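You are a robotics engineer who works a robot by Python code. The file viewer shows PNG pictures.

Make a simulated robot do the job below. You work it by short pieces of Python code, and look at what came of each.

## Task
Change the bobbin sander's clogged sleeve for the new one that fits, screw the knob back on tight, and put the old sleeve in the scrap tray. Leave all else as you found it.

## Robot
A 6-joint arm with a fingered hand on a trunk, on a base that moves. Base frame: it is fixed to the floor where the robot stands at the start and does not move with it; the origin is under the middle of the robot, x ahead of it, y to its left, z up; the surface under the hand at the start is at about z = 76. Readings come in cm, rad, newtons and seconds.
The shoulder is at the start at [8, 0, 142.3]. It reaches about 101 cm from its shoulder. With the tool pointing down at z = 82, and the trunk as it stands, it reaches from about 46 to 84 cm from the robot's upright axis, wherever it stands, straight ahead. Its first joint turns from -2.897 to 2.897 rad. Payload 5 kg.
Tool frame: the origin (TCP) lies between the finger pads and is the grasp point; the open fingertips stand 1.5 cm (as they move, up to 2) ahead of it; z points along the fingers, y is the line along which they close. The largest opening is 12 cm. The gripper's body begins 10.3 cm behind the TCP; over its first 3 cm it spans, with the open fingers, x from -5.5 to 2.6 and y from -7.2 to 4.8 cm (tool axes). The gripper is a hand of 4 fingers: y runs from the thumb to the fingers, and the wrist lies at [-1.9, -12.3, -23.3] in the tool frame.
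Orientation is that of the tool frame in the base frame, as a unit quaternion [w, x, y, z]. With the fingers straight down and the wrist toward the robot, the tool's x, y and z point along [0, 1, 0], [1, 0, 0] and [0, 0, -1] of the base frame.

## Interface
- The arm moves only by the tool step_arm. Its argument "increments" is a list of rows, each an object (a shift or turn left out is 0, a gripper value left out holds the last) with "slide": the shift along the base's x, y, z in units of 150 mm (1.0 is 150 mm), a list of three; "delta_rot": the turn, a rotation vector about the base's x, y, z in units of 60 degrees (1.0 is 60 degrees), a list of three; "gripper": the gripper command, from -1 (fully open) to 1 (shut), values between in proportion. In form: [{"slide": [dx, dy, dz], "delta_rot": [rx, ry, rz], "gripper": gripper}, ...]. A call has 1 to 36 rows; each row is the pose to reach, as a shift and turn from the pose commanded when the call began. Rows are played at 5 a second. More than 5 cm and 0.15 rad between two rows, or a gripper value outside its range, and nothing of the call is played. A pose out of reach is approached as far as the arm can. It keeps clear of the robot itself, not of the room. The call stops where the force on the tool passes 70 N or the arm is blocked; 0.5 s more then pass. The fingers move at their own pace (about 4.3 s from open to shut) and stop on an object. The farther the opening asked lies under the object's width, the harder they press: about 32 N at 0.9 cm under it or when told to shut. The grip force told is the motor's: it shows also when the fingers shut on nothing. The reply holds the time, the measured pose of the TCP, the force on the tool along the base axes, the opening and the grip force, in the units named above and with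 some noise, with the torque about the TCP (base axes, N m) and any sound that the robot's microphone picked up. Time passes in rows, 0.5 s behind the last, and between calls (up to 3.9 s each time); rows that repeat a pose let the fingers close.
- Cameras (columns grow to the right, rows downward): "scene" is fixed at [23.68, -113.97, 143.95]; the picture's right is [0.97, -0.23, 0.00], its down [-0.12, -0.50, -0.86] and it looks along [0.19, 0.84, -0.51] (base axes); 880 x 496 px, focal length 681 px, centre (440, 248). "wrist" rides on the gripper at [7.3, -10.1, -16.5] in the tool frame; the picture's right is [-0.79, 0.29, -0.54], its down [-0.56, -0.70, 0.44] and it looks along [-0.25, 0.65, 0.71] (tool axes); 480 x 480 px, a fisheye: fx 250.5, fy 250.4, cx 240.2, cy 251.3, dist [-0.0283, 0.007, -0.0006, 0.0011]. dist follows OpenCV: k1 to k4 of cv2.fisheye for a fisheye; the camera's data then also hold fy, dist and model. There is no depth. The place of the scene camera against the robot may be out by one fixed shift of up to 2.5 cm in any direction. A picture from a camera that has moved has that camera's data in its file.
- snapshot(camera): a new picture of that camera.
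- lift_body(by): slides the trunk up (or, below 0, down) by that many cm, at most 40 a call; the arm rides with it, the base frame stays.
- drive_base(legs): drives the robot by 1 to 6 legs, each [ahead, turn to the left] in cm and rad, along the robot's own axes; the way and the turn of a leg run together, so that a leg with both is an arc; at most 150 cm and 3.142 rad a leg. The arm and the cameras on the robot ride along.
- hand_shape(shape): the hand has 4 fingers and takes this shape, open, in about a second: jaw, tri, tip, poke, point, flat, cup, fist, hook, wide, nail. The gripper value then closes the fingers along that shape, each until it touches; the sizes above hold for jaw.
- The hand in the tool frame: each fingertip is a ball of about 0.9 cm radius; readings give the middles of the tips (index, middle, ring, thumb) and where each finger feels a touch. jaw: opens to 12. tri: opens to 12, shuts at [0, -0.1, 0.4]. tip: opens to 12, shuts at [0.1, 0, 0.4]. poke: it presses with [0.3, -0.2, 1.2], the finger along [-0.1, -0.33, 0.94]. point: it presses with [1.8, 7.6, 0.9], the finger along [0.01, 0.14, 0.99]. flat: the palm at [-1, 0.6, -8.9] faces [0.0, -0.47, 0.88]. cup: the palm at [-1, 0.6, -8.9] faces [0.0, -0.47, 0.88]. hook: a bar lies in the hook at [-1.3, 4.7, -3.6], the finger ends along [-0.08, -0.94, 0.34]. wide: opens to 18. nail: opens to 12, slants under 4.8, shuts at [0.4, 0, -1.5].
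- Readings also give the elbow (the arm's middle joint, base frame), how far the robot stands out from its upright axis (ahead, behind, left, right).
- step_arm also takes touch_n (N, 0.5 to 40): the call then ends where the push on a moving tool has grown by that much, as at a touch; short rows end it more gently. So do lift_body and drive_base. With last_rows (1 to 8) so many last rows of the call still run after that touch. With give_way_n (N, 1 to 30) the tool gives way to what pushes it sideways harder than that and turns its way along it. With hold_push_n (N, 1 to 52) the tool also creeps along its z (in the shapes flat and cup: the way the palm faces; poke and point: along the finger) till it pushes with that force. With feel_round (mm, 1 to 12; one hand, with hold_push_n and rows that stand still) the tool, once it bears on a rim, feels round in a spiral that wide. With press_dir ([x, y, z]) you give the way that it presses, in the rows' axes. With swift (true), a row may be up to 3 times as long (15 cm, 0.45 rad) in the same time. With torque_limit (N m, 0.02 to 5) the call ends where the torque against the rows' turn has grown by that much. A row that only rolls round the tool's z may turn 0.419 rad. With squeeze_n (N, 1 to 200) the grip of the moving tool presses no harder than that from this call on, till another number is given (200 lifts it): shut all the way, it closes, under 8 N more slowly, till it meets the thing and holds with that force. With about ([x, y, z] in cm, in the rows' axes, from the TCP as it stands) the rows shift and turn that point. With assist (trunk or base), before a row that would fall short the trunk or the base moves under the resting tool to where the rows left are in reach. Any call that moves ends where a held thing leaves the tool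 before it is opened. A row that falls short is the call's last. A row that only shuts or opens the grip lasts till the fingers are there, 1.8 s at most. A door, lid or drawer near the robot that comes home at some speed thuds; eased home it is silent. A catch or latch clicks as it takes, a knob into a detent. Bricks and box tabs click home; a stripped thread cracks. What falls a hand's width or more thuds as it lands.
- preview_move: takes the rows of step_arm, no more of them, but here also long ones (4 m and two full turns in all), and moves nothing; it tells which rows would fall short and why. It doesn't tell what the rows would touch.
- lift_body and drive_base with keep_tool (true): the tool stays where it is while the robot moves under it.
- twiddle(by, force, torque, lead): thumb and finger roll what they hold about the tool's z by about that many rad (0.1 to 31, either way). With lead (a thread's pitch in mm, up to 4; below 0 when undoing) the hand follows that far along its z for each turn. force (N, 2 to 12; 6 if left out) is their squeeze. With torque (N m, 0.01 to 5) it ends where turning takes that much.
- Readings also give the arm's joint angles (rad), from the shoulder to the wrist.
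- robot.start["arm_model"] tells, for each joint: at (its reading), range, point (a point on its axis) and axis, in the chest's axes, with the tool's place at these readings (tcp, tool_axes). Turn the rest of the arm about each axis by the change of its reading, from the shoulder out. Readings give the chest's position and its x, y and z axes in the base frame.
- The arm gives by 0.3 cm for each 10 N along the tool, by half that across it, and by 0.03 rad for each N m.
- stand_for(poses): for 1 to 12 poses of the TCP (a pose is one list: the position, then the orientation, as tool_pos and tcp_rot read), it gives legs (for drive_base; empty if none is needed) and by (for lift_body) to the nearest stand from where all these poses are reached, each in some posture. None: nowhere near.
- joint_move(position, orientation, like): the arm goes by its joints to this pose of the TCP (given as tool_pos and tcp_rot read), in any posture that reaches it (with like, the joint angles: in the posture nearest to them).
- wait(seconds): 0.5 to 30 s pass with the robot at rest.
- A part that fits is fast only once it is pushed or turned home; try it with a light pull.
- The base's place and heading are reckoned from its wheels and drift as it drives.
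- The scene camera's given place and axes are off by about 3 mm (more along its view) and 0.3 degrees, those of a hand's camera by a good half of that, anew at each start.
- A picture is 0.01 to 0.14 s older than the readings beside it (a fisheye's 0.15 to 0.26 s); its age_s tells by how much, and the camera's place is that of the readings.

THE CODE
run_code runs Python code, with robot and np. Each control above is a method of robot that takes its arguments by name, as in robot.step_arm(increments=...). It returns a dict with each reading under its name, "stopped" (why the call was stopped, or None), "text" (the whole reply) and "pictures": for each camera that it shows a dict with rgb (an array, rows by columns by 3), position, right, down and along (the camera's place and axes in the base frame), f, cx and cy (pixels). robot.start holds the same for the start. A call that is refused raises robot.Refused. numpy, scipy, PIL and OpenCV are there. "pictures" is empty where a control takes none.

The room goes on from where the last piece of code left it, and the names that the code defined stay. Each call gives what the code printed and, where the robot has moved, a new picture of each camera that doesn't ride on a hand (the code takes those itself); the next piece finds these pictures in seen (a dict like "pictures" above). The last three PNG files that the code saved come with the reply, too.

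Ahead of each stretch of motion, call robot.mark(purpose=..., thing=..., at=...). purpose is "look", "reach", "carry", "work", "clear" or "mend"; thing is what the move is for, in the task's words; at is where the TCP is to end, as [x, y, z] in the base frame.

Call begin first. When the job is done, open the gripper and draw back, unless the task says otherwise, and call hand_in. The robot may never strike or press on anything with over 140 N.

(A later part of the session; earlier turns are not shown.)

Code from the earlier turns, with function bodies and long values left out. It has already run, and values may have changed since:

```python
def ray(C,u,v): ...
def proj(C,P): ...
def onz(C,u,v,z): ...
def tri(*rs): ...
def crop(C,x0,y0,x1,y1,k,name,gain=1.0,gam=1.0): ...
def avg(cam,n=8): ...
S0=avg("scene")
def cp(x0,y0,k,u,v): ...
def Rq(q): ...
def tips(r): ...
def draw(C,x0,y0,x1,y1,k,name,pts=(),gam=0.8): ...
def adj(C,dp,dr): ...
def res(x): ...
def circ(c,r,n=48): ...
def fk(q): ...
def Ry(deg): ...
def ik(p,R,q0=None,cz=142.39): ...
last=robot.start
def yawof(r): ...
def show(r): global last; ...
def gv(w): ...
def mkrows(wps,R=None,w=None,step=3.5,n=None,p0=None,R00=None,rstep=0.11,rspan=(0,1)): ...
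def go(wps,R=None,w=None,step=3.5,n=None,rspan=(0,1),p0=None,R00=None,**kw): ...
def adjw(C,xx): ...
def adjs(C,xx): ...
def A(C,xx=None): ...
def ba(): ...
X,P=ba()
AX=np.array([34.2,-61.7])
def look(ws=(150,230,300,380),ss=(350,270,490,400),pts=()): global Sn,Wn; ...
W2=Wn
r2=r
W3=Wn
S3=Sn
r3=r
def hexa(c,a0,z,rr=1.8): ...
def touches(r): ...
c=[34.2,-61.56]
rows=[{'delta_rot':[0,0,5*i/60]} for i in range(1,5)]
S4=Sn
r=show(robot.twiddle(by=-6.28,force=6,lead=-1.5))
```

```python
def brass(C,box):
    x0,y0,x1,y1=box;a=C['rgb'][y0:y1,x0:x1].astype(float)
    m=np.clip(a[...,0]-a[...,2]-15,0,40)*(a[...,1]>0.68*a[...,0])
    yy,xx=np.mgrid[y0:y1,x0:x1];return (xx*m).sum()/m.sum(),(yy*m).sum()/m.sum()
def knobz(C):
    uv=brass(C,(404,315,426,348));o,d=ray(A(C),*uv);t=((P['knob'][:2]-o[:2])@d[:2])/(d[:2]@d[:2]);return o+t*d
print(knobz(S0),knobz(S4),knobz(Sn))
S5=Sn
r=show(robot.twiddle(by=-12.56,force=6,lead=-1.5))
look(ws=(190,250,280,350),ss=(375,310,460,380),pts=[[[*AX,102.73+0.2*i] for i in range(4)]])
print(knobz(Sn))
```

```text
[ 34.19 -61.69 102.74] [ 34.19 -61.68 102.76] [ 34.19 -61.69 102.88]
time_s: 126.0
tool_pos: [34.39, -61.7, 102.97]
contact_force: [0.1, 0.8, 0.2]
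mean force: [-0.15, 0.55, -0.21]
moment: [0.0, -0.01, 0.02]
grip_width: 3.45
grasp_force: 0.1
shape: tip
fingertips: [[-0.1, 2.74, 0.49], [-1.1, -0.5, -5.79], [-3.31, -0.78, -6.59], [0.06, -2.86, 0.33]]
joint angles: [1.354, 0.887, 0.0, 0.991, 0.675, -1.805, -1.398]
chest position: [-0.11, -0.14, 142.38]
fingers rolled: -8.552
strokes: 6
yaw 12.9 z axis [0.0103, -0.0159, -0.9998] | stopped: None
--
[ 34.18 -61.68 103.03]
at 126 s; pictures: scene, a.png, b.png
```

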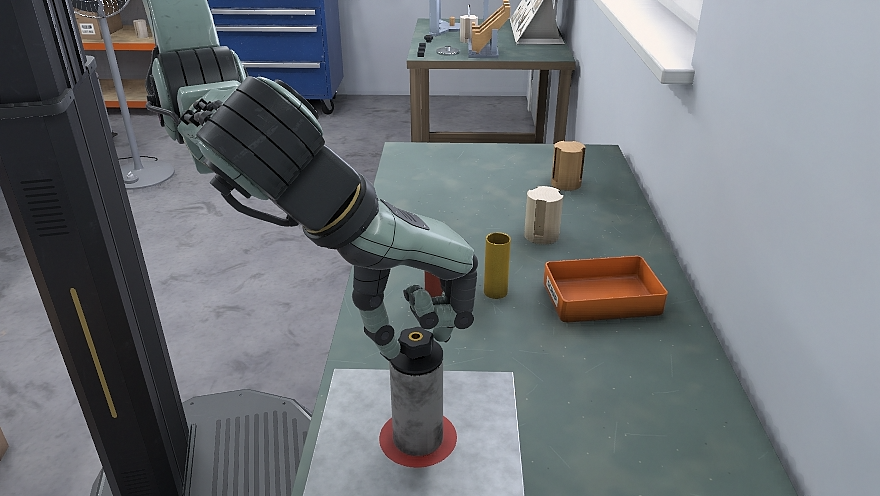

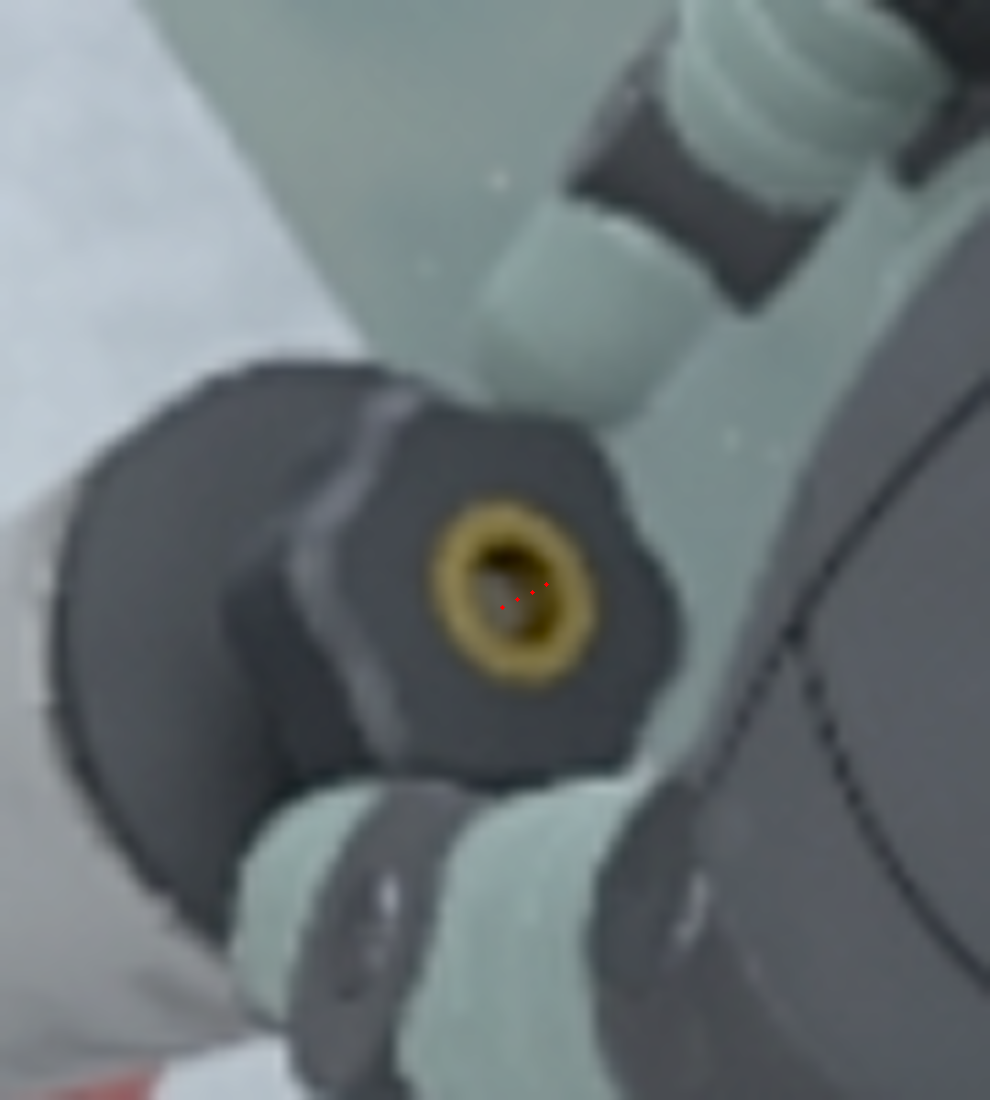

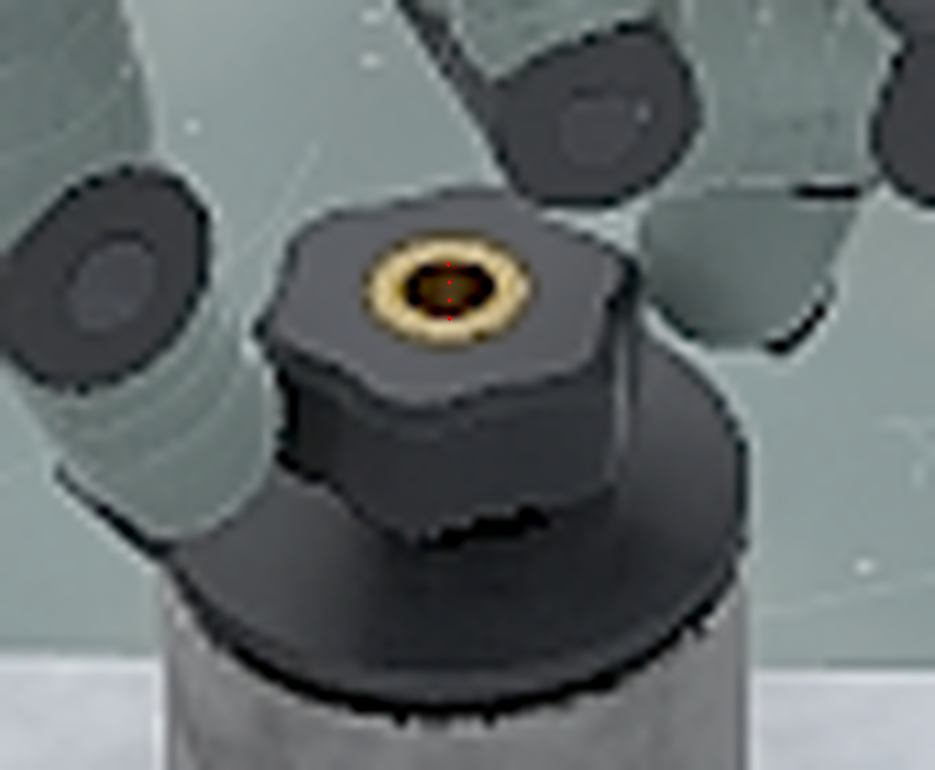

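```python
r=show(robot.twiddle(by=-12.56,force=6,lead=-1.25))
look(ws=(190,250,280,350),ss=(375,310,460,380))
print(knobz(Sn))
```

```text
time_s: 193.0
tool_pos: [34.34, -61.49, 103.08]
contact_force: [0.7, -0.2, 0.2]
mean force: [-0.08, 0.42, -0.11]
moment: [0.02, 0.03, -0.03]
grip_width: 3.78
grasp_force: 0.1
shape: tip
fingertips: [[-0.1, 2.74, 0.49], [-1.08, -0.53, -5.59], [-3.3, -0.94, -6.61], [0.06, -2.86, 0.33]]
joint angles: [1.349, 0.958, 0.0, 0.848, 0.682, -1.845, -1.562]
chest position: [-0.11, -0.13, 142.38]
fingers rolled: -8.552
strokes: 6
yaw 22.2 z axis [0.0194, -0.0106, -0.9998] | stopped: None
--
[ 34.19 -61.69 103.2 ]
at 193 s; pictures: scene, a.png, b.png
```

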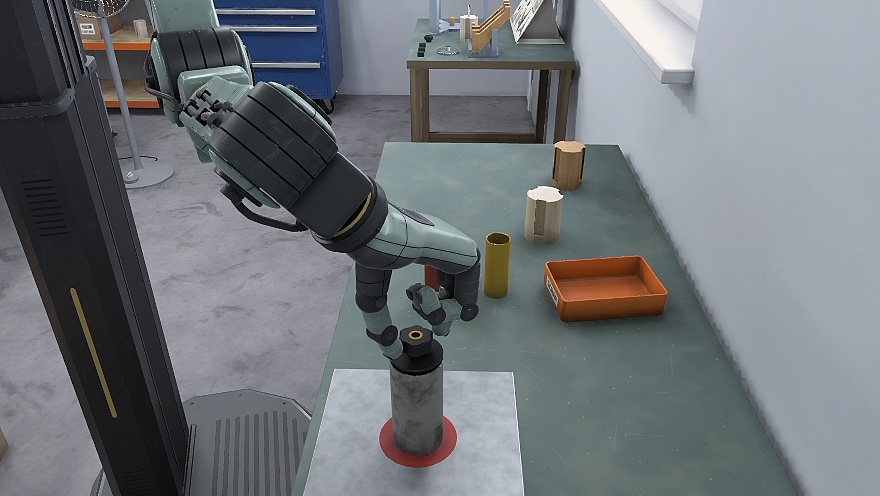

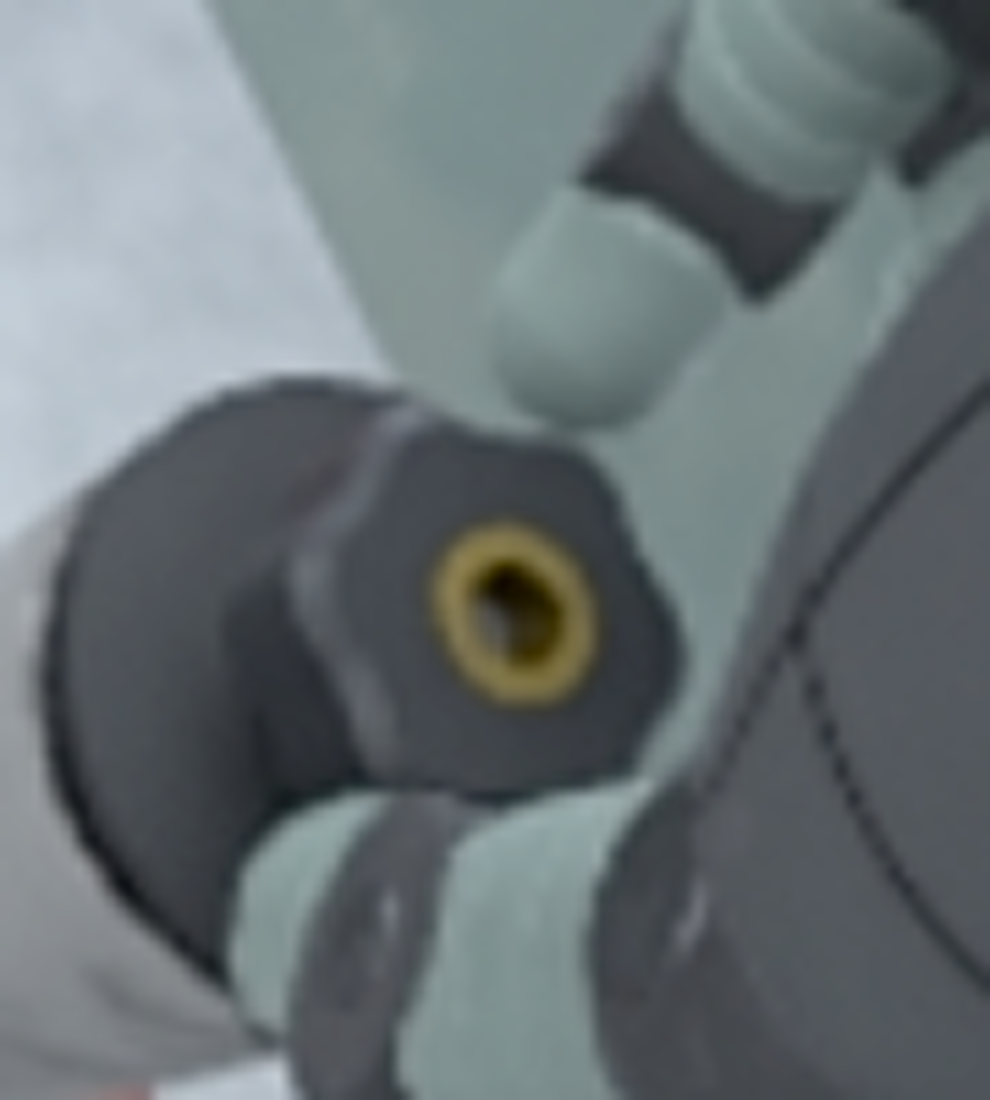

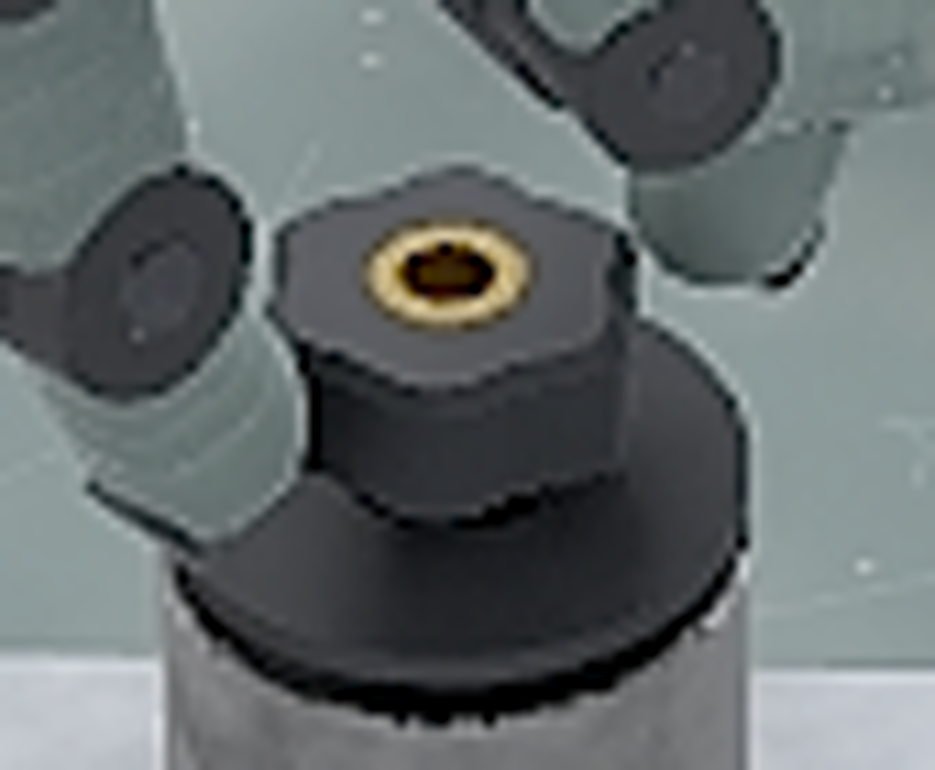

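```python
rows=mkrows([[34.22,-61.62,103.1]],Ry(-38),w=4.6,n=6,rspan=(0.1,1))
try:
    r=show(robot.step_arm(increments=rows))
except robot.Refused as e:
    print(e)
    r=show(robot.step_arm(increments=mkrows([[34.22,-61.62,103.1]],Ry(-38),w=4.6,n=10,rspan=(0.06,1))))
r=show(robot.twiddle(by=-12.56,force=6,lead=-1.25))
look(ws=(190,250,280,350),ss=(375,310,460,380))
print(knobz(Sn))
```

```text
time_s: 194.6
tool_pos: [34.32, -61.74, 103.12]
contact_force: [-1.0, -1.3, 0.4]
moment: [0.01, 0.0, -0.01]
grip_width: 4.4
grasp_force: 0.1
shape: tip
fingertips: [[0.0, 3.07, 0.55], [-1.12, -0.35, -5.56], [-3.25, -0.92, -6.49], [0.02, -3.32, 0.36]]
joint angles: [1.302, 0.627, 0.0, 1.508, 0.368, -1.59, -0.524]
joints allow a turn about the tool's z of: [2.269, -1.222]
chest position: [-0.08, -0.09, 142.38]
yaw -38.2 z axis [0.0036, 0.0017, -1.0] | stopped: None
--
time_s: 211.7
tool_pos: [34.19, -61.59, 103.7]
contact_force: [0.9, -1.1, -0.5]
moment: [-0.03, 0.01, 0.02]
grip_width: 2.81
grasp_force: 5.7
shape: tip
fingertips: [[0.12, 2.19, 0.54], [-1.1, -0.3, -6.94], [-3.34, -0.46, -7.8], [0.08, -2.4, 0.29]]
touch: [[0.2, 1.47, 0.57], -, -, [-0.1, -1.61, 0.23]]
joint angles: [1.354, 0.897, 0.0, 0.993, 0.675, -1.82, -1.363]
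chest position: [-0.11, -0.16, 142.38]
fingers rolled: -2.967
strokes: 2
stopped: it has come off its thread and is still held
yaw 11.9 z axis [0.0038, 0.0047, -1.0] | stopped: it has come off its thread and is still held
--
[ 34.12 -61.67 103.85]
at 212 s; pictures: scene, a.png, b.png
```

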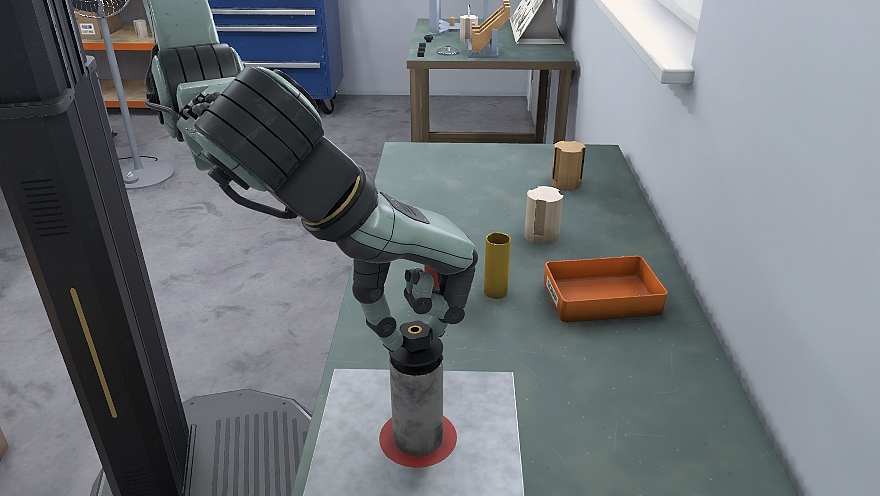

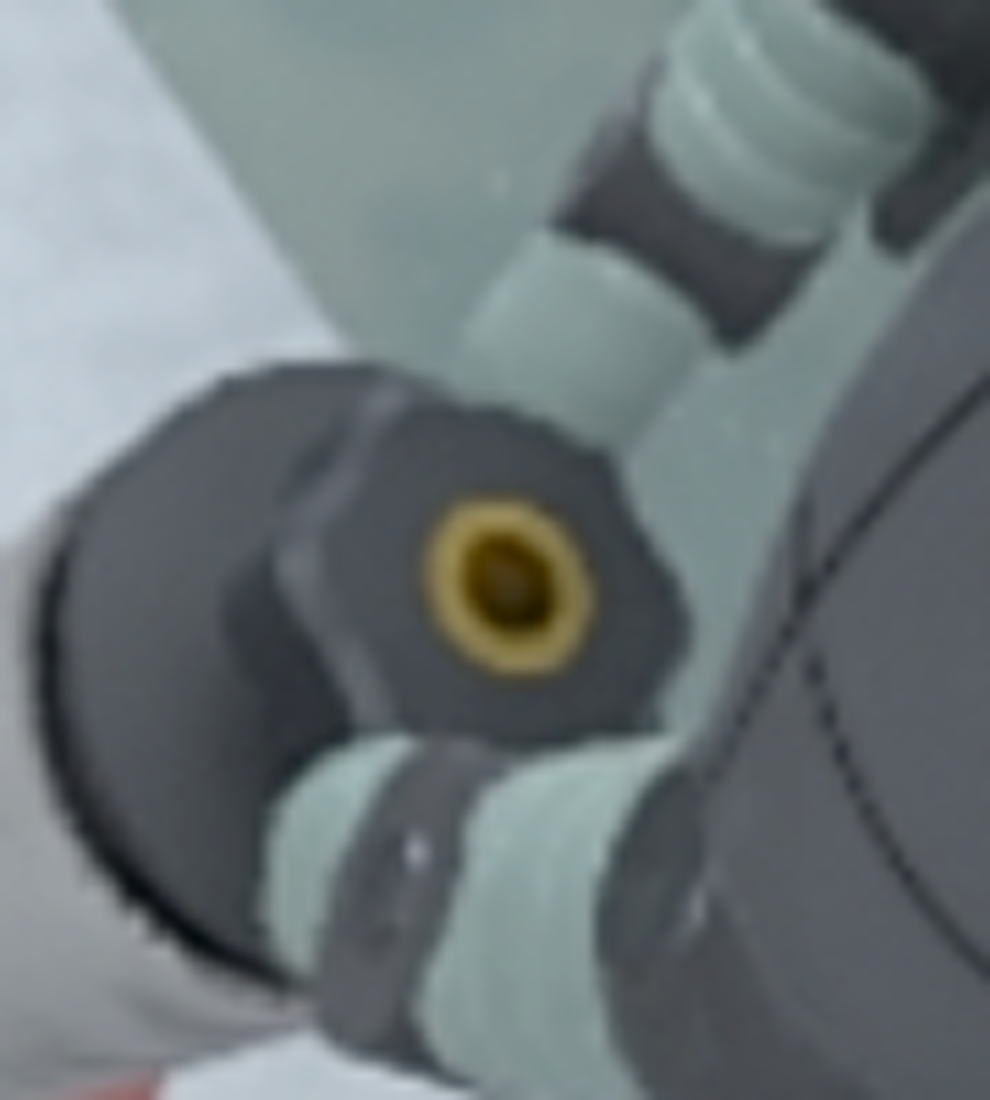

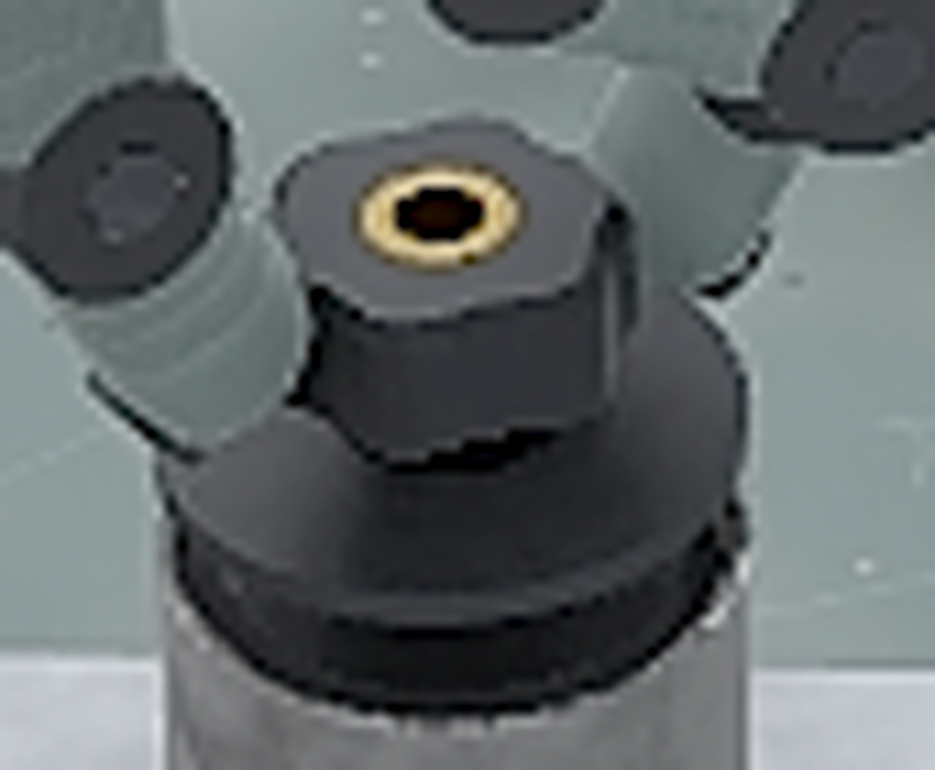

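```python
PARK=np.array([58,-50.])
robot.mark(purpose="carry",thing="knob",at=[*PARK,78.5])
p0=np.array(last['tool_pos'])
rows=[{'slide':[0,0,z/15],'gripper':1.0} for z in (0.4,1.0,1.8,2.8)]
rr=mkrows([[37,-60.5,108],[50,-54,103],[57.5,-50.3,90],[*PARK,80]],Ry(-42),p0=p0+[0,0,2.8],step=3.3,rspan=(0,0.7))
for q in rr: q['slide'][2]+=2.8/15
rows+=rr
print(robot.preview_move(increments=rows)['text'])
r=show(robot.step_arm(increments=rows,squeeze_n=9))
look(ws=(150,230,300,380),ss=(360,300,640,460))
```

```text
every row is in reach
fingertips at the last pose, as now bent (base frame): [[59.8, -51.5, 79.5], [57.1, -50.7, 86.9], [55.5, -52.2, 87.8], [56.3, -48.5, 79.7]]
time_s: 216.3
tool_pos: [58.02, -50.19, 79.9]
contact_force: [-0.9, 0.2, -1.5]
moment: [0.01, -0.01, -0.02]
grip_width: 2.7
grasp_force: 8.7
shape: tip
fingertips: [[0.12, 2.19, 0.54], [-1.09, -0.31, -7.04], [-3.34, -0.46, -7.8], [0.08, -2.4, 0.29]]
touch: [[0.25, 1.49, 0.58], -, -, [-0.09, -1.64, 0.27]]
joint angles: [0.831, 0.571, 0.0, 0.913, 0.084, -0.845, -0.136]
joints allow a turn about the tool's z of: [1.047, -0.698]
chest position: [-0.1, -0.14, 142.38]
yaw -41.8 z axis [0.0002, 0.0045, -1.0] | stopped: None
--
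at 216 s; pictures: scene, a.png, b.png
```

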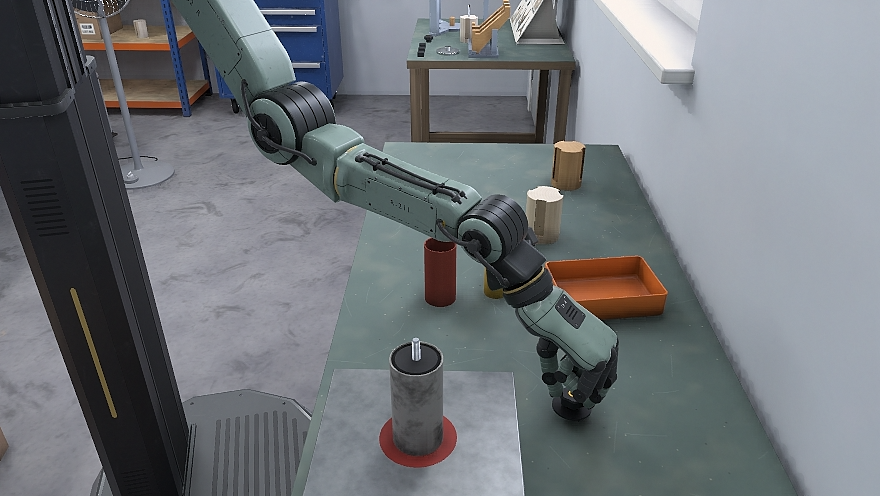

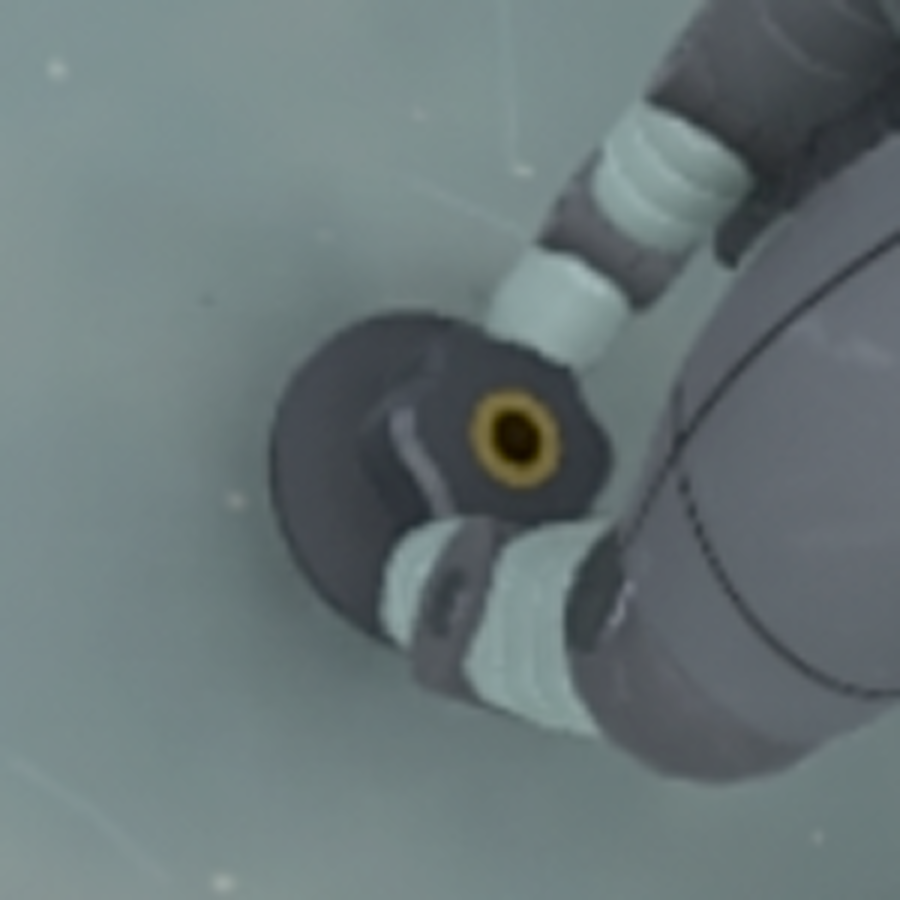

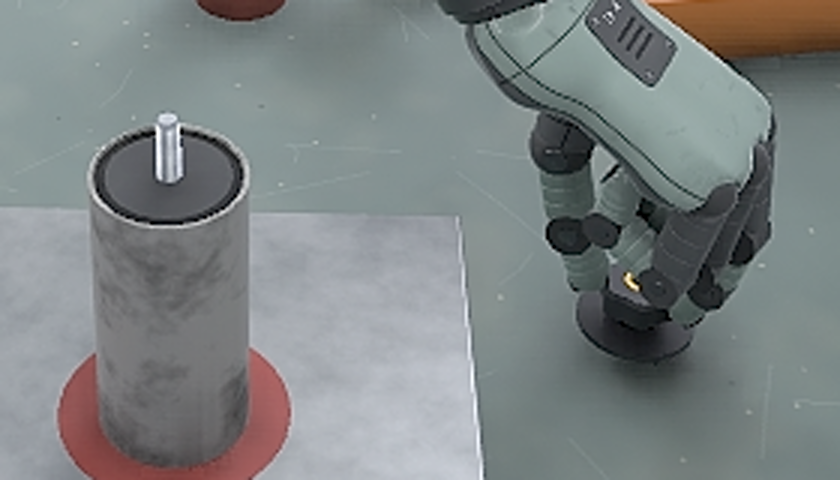

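```python
rows=[{'slide':[0,0,-0.25*i/15]} for i in range(1,11)]
r=show(robot.step_arm(increments=rows,touch_n=2.5))
rpark=r
if r['stopped']:
    robot.mark(purpose="clear",thing="knob",at=[58,-50.2,84])
    r=show(robot.step_arm(increments=[{'gripper':gv(5.5)}]))
look(ws=(150,230,300,380),ss=(380,325,455,390))
W6=Wn;S6=Sn
```

```text
time_s: 218.6
tool_pos: [58.18, -50.05, 78.38]
contact_force: [-0.3, -0.5, -0.3]
moment: [-0.02, 0.02, 0.0]
grip_width: 2.88
grasp_force: 9.0
shape: tip
fingertips: [[0.07, 2.17, 0.55], [-1.09, -0.31, -7.04], [-3.34, -0.46, -7.8], [0.08, -2.41, 0.29]]
touch: [[0.24, 1.5, 0.49], -, -, [0.04, -1.71, 0.23]]
joint angles: [0.831, 0.588, 0.0, 0.836, 0.087, -0.784, -0.141]
joints allow a turn about the tool's z of: [1.047, -0.524]
chest position: [-0.1, -0.13, 142.38]
stopped in row 9: the force on the tool changed by as much as was asked; the commanded pose now lies on the row's line, as far along as the tool got
yaw -41.8 z axis [0.001, 0.0026, -1.0] | stopped: stopped in row 9: the force on the tool changed by as much as was asked; the commanded pose now lies on the row's line, as far along as the tool got
--
time_s: 220.2
tool_pos: [58.17, -50.04, 78.37]
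contact_force: [-0.3, -0.5, -0.3]
mean force: [0.0, -0.06, 0.26]
moment: [-0.03, 0.03, 0.02]
grip_width: 5.49
grasp_force: 0.1
shape: tip
fingertips: [[-0.01, 3.68, 0.51], [-1.23, -0.42, -5.51], [-3.32, -0.77, -6.53], [0.04, -3.65, 0.31]]
joint angles: [0.831, 0.588, 0.0, 0.834, 0.087, -0.784, -0.141]
joints allow a turn about the tool's z of: [1.047, -0.524]
chest position: [-0.1, -0.12, 142.38]
yaw -41.8 z axis [0.001, 0.0026, -1.0] | stopped: None
--
at 220 s; pictures: scene, a.png, b.png
```

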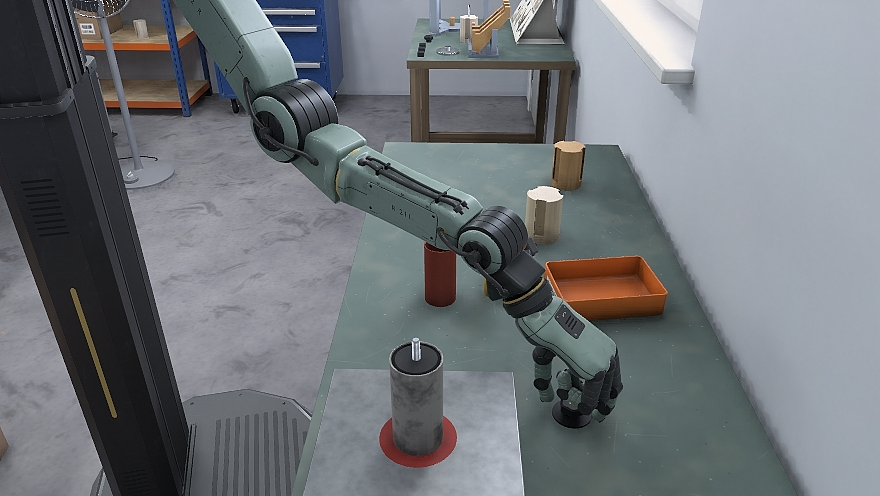

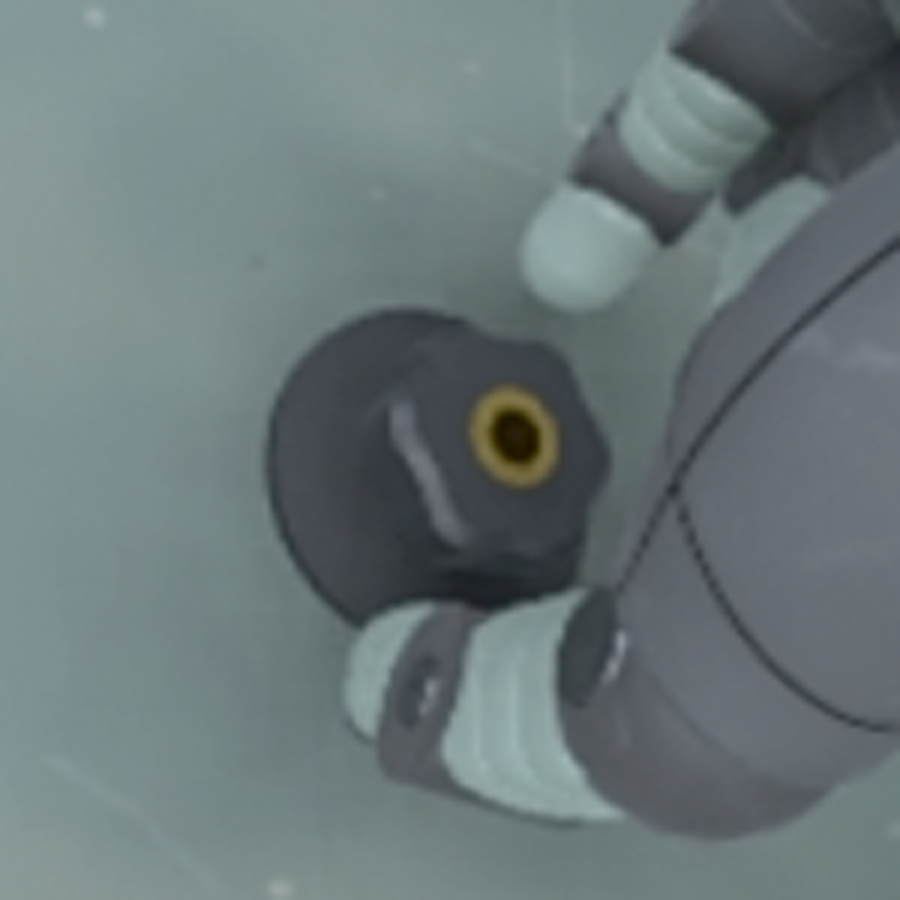

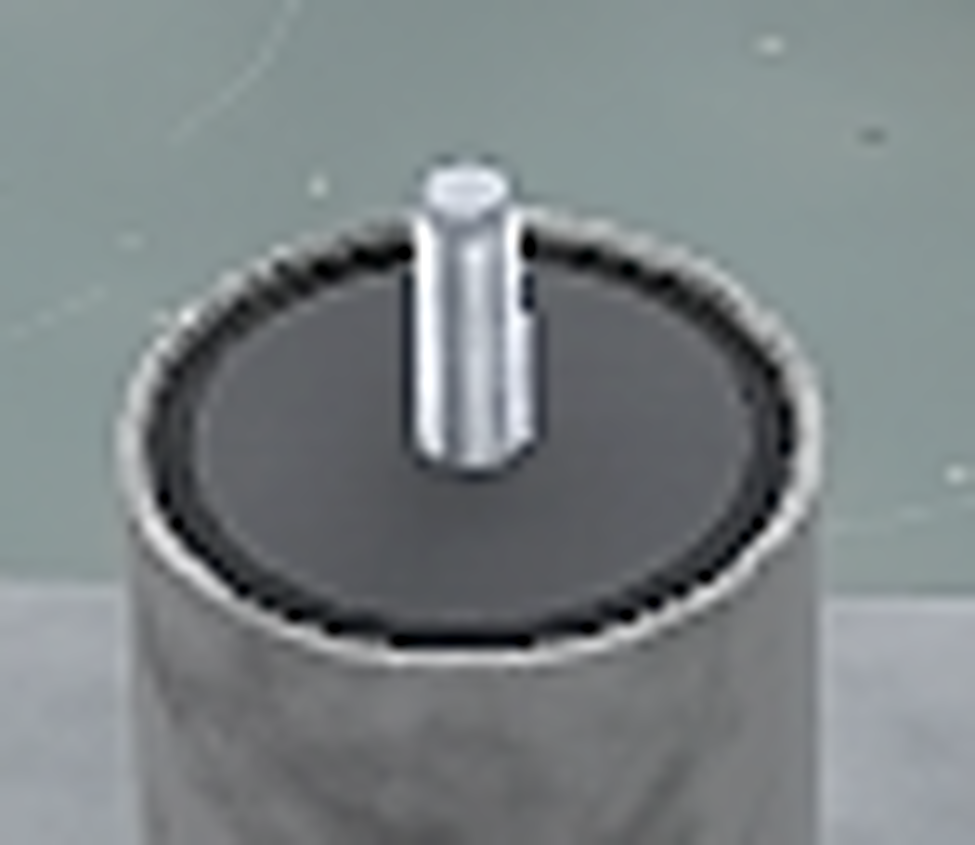

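```python
robot.mark(purpose="reach",thing="old sleeve",at=[34.2,-61.65,98.5])
r=go([[58,-50.2,86],[53,-53,100],[43,-58,106],[34.2,-61.65,106]],Ry(-20),w=8.5,step=3.8,rspan=(0.3,1))
r=show(robot.hand_shape(shape="tri"))
look(ws=(130,230,300,400),ss=(340,250,500,400),pts=[circ([*AX,100.3],2.69),[[*AX,102.6]]])
```

```text
time_s: 223.7
tool_pos: [34.06, -61.82, 105.89]
contact_force: [0.6, 0.6, -1.1]
moment: [0.01, -0.02, -0.01]
grip_width: 8.44
grasp_force: 0.2
shape: tip
fingertips: [[-0.04, 5.08, 0.48], [-1.23, -0.42, -5.51], [-3.3, -0.8, -6.51], [-0.02, -5.28, 0.33]]
joint angles: [1.34, 0.728, 0.0, 1.403, 0.534, -1.71, -0.801]
joints allow a turn about the tool's z of: [2.269, -1.047]
chest position: [-0.14, -0.14, 142.38]
yaw -20.1 z axis [0.0034, -0.0049, -1.0] | stopped: None
--
time_s: 224.6
tool_pos: [34.11, -61.86, 105.85]
contact_force: [0.2, -0.5, 0.2]
moment: [0.0, 0.0, 0.0]
grip_width: 11.08
grasp_force: 0.1
shape: tri
fingertips: [[1.11, 6.83, 0.48], [-1.09, 6.3, 0.52], [-3.3, -0.8, -6.51], [-0.01, -6.93, 0.28]]
joint angles: [1.34, 0.728, 0.0, 1.401, 0.532, -1.709, -0.801]
chest position: [-0.11, -0.14, 142.38]
yaw -20.1 z axis [0.0002, -0.0072, -1.0] | stopped: None
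--
at 228 s; pictures: scene, a.png, b.png
```

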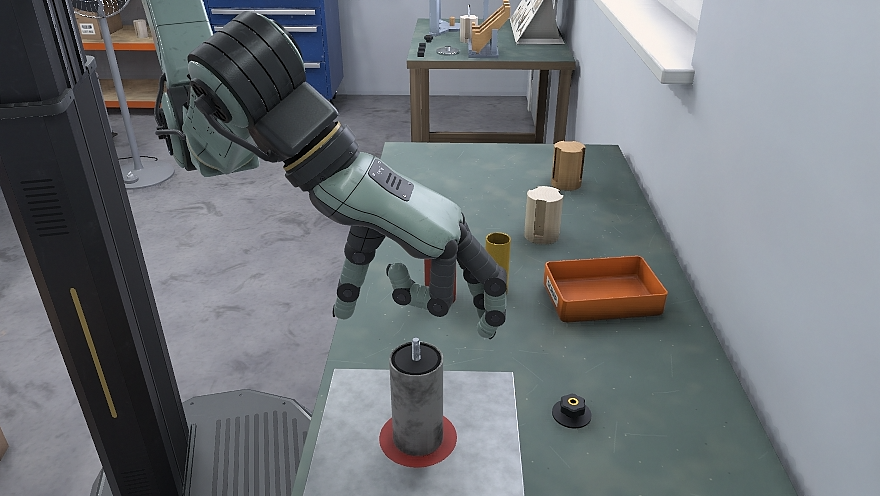

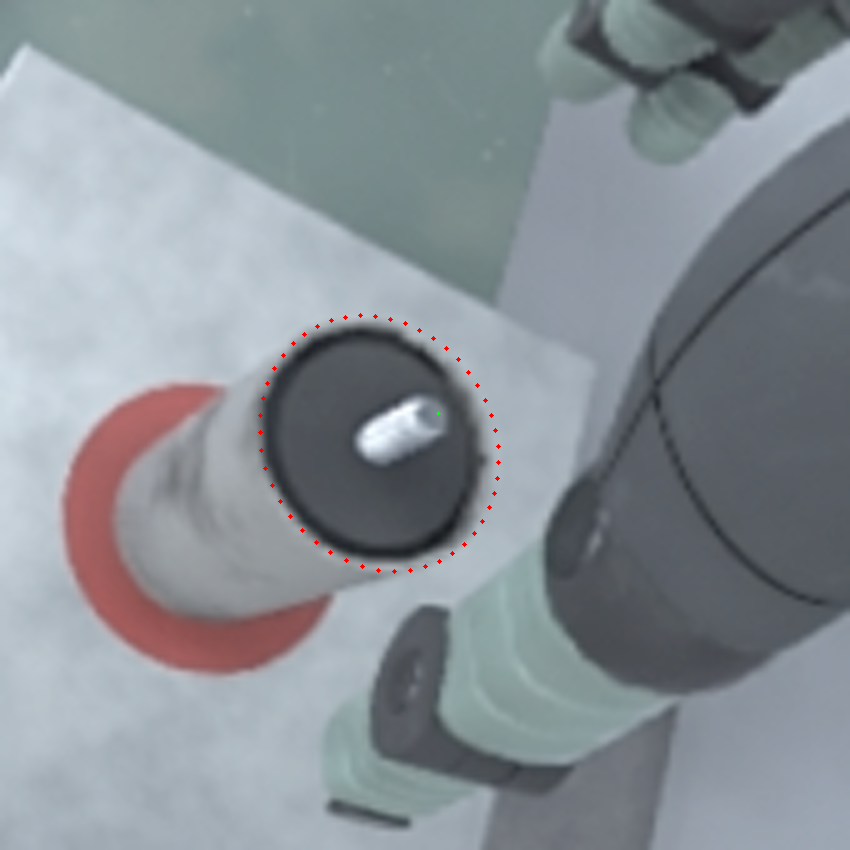

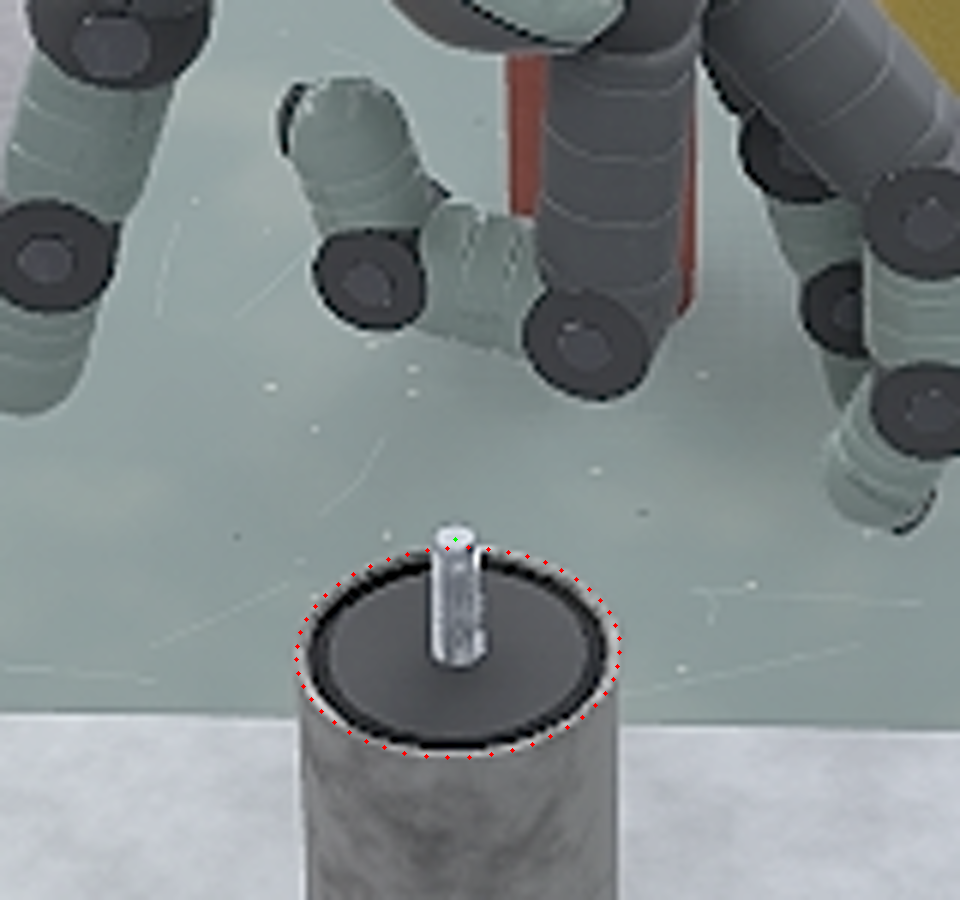

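```python
W7=Wn
print(onz(A(W7),*cp(130,230,5,428,414),102.6))
rows=mkrows([[34.2,-61.65,98.6]],Ry(-20),w=7.5,n=5)
rows.append({**rows[-1],'gripper':1.0});rows.append(dict(rows[-1]))
r=show(robot.step_arm(increments=rows,squeeze_n=16))
look(ws=(150,200,320,400),ss=(340,270,500,420))
W8=Wn;S8=Sn;r8=r
```

```text
[ 34.15 -61.49 102.6 ]
time_s: 233.3
tool_pos: [34.33, -61.49, 98.65]
contact_force: [1.8, -1.0, -0.2]
mean force: [1.63, 0.23, -0.07]
moment: [-0.03, -0.06, -0.01]
grip_width: 4.26
grasp_force: 15.6
shape: tri
fingertips: [[1.11, 2.89, 0.49], [-1.05, 3.12, 0.46], [-3.26, -0.66, -7.43], [-0.04, -3.32, 0.4]]
touch: [[0.86, 2.29, 0.47], [-1.04, 2.39, 0.43], -, [-0.14, -2.56, 0.4]]
joint angles: [1.34, 0.66, 0.0, 1.307, 0.531, -1.576, -0.876]
joints allow a turn about the tool's z of: [2.793, -0.873]
chest position: [-0.07, -0.14, 142.38]
yaw -20.1 z axis [0.0021, 0.0039, -1.0] | stopped: None
--
at 233 s; pictures: scene, a.png, b.png
```

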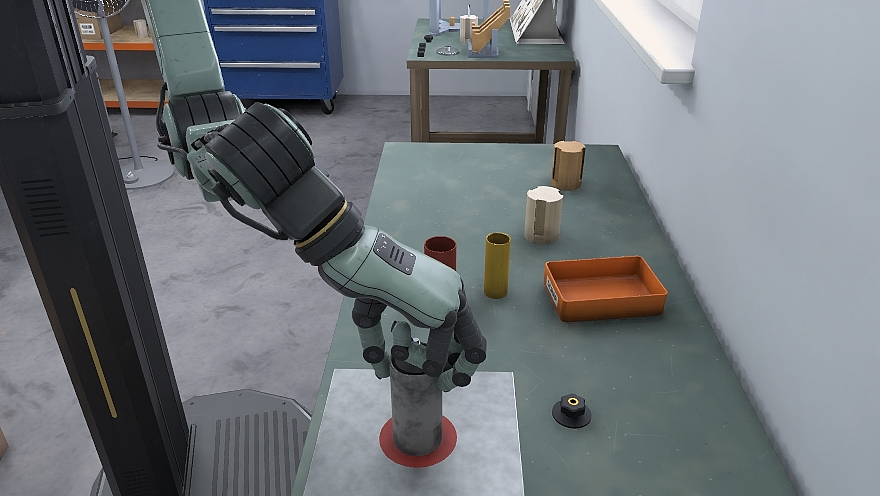

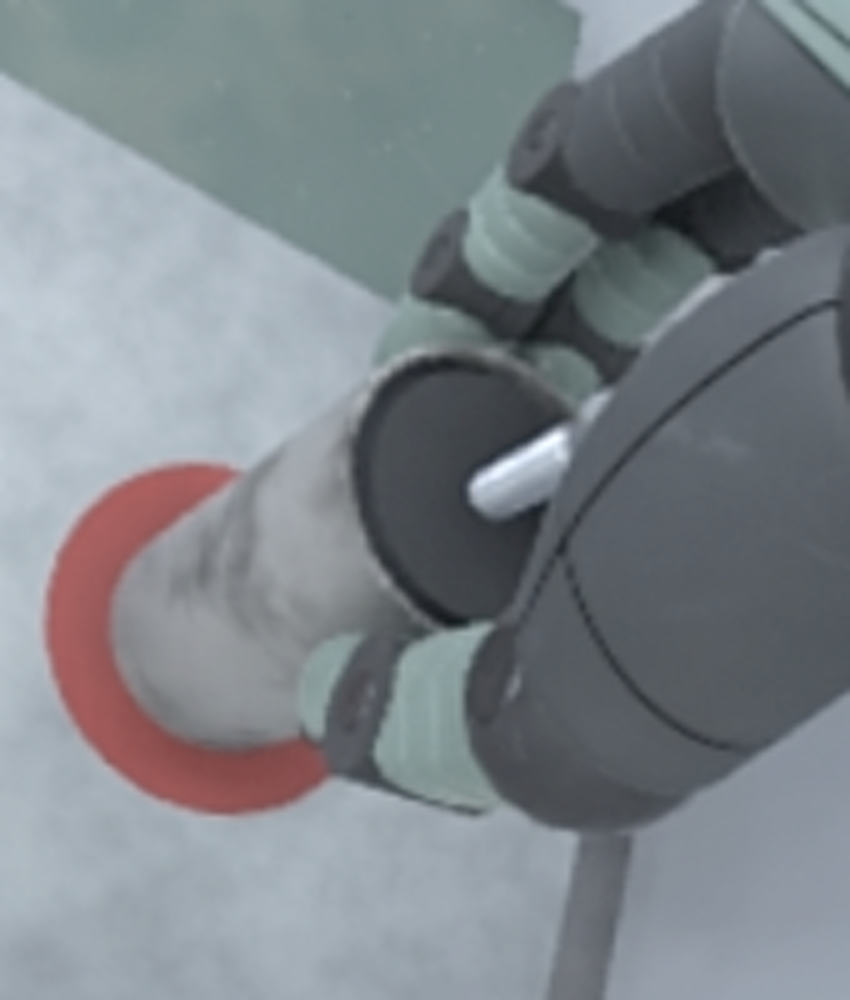

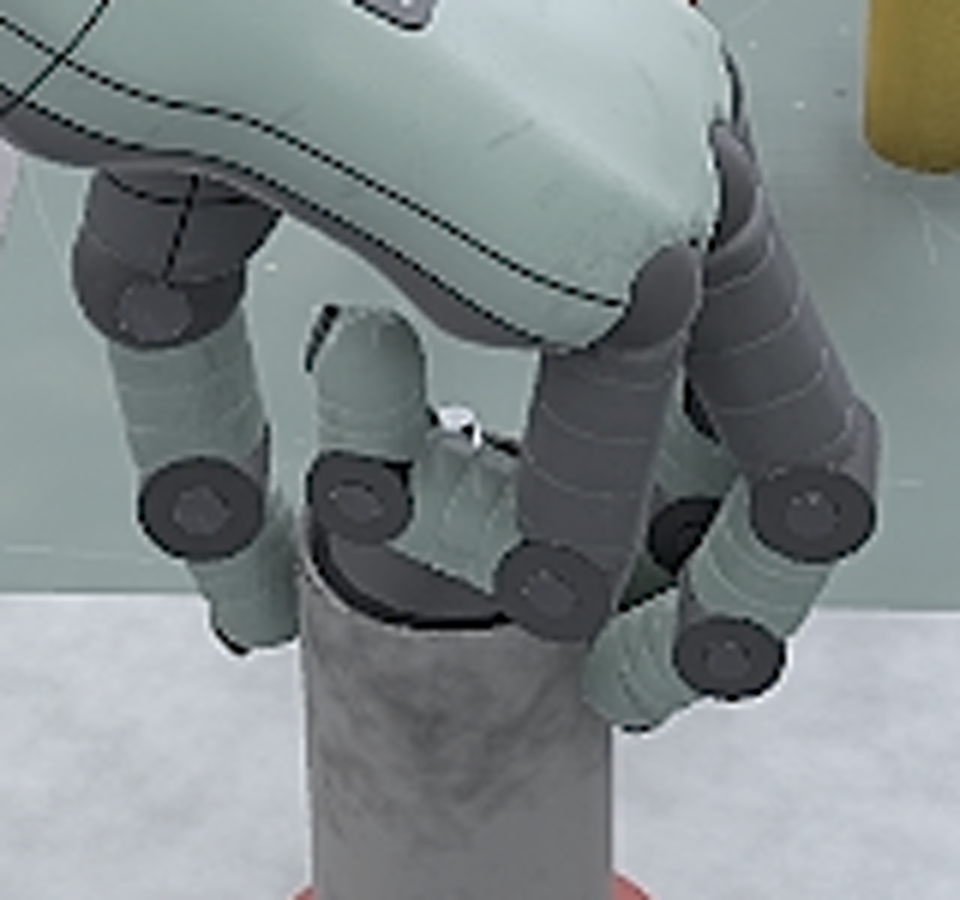

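```python
robot.mark(purpose="work",thing="old sleeve",at=[34.3,-61.5,113.8])
r=show(robot.step_arm(increments=[{'slide':[0,0,0.5*i/15]} for i in range(1,8)],touch_n=18))
look(ws=(150,200,320,400),ss=(340,270,500,480))
```

```text
time_s: 235.0
tool_pos: [34.26, -61.62, 102.18]
contact_force: [2.8, 0.0, -0.8]
moment: [-0.03, -0.03, 0.01]
grip_width: 4.2
grasp_force: 16.3
shape: tri
fingertips: [[1.11, 2.89, 0.49], [-1.05, 3.12, 0.46], [-3.24, -0.5, -7.79], [-0.04, -3.32, 0.4]]
touch: [[0.94, 2.28, 0.54], [-1.1, 2.43, 0.5], -, [-0.05, -2.63, 0.42]]
joint angles: [1.34, 0.689, 0.0, 1.358, 0.534, -1.644, -0.836]
joints allow a turn about the tool's z of: [2.618, -1.047]
chest position: [-0.06, -0.14, 142.38]
yaw -20.1 z axis [0.0021, 0.0039, -1.0] | stopped: None
--
at 235 s; pictures: scene, a.png, b.png
```

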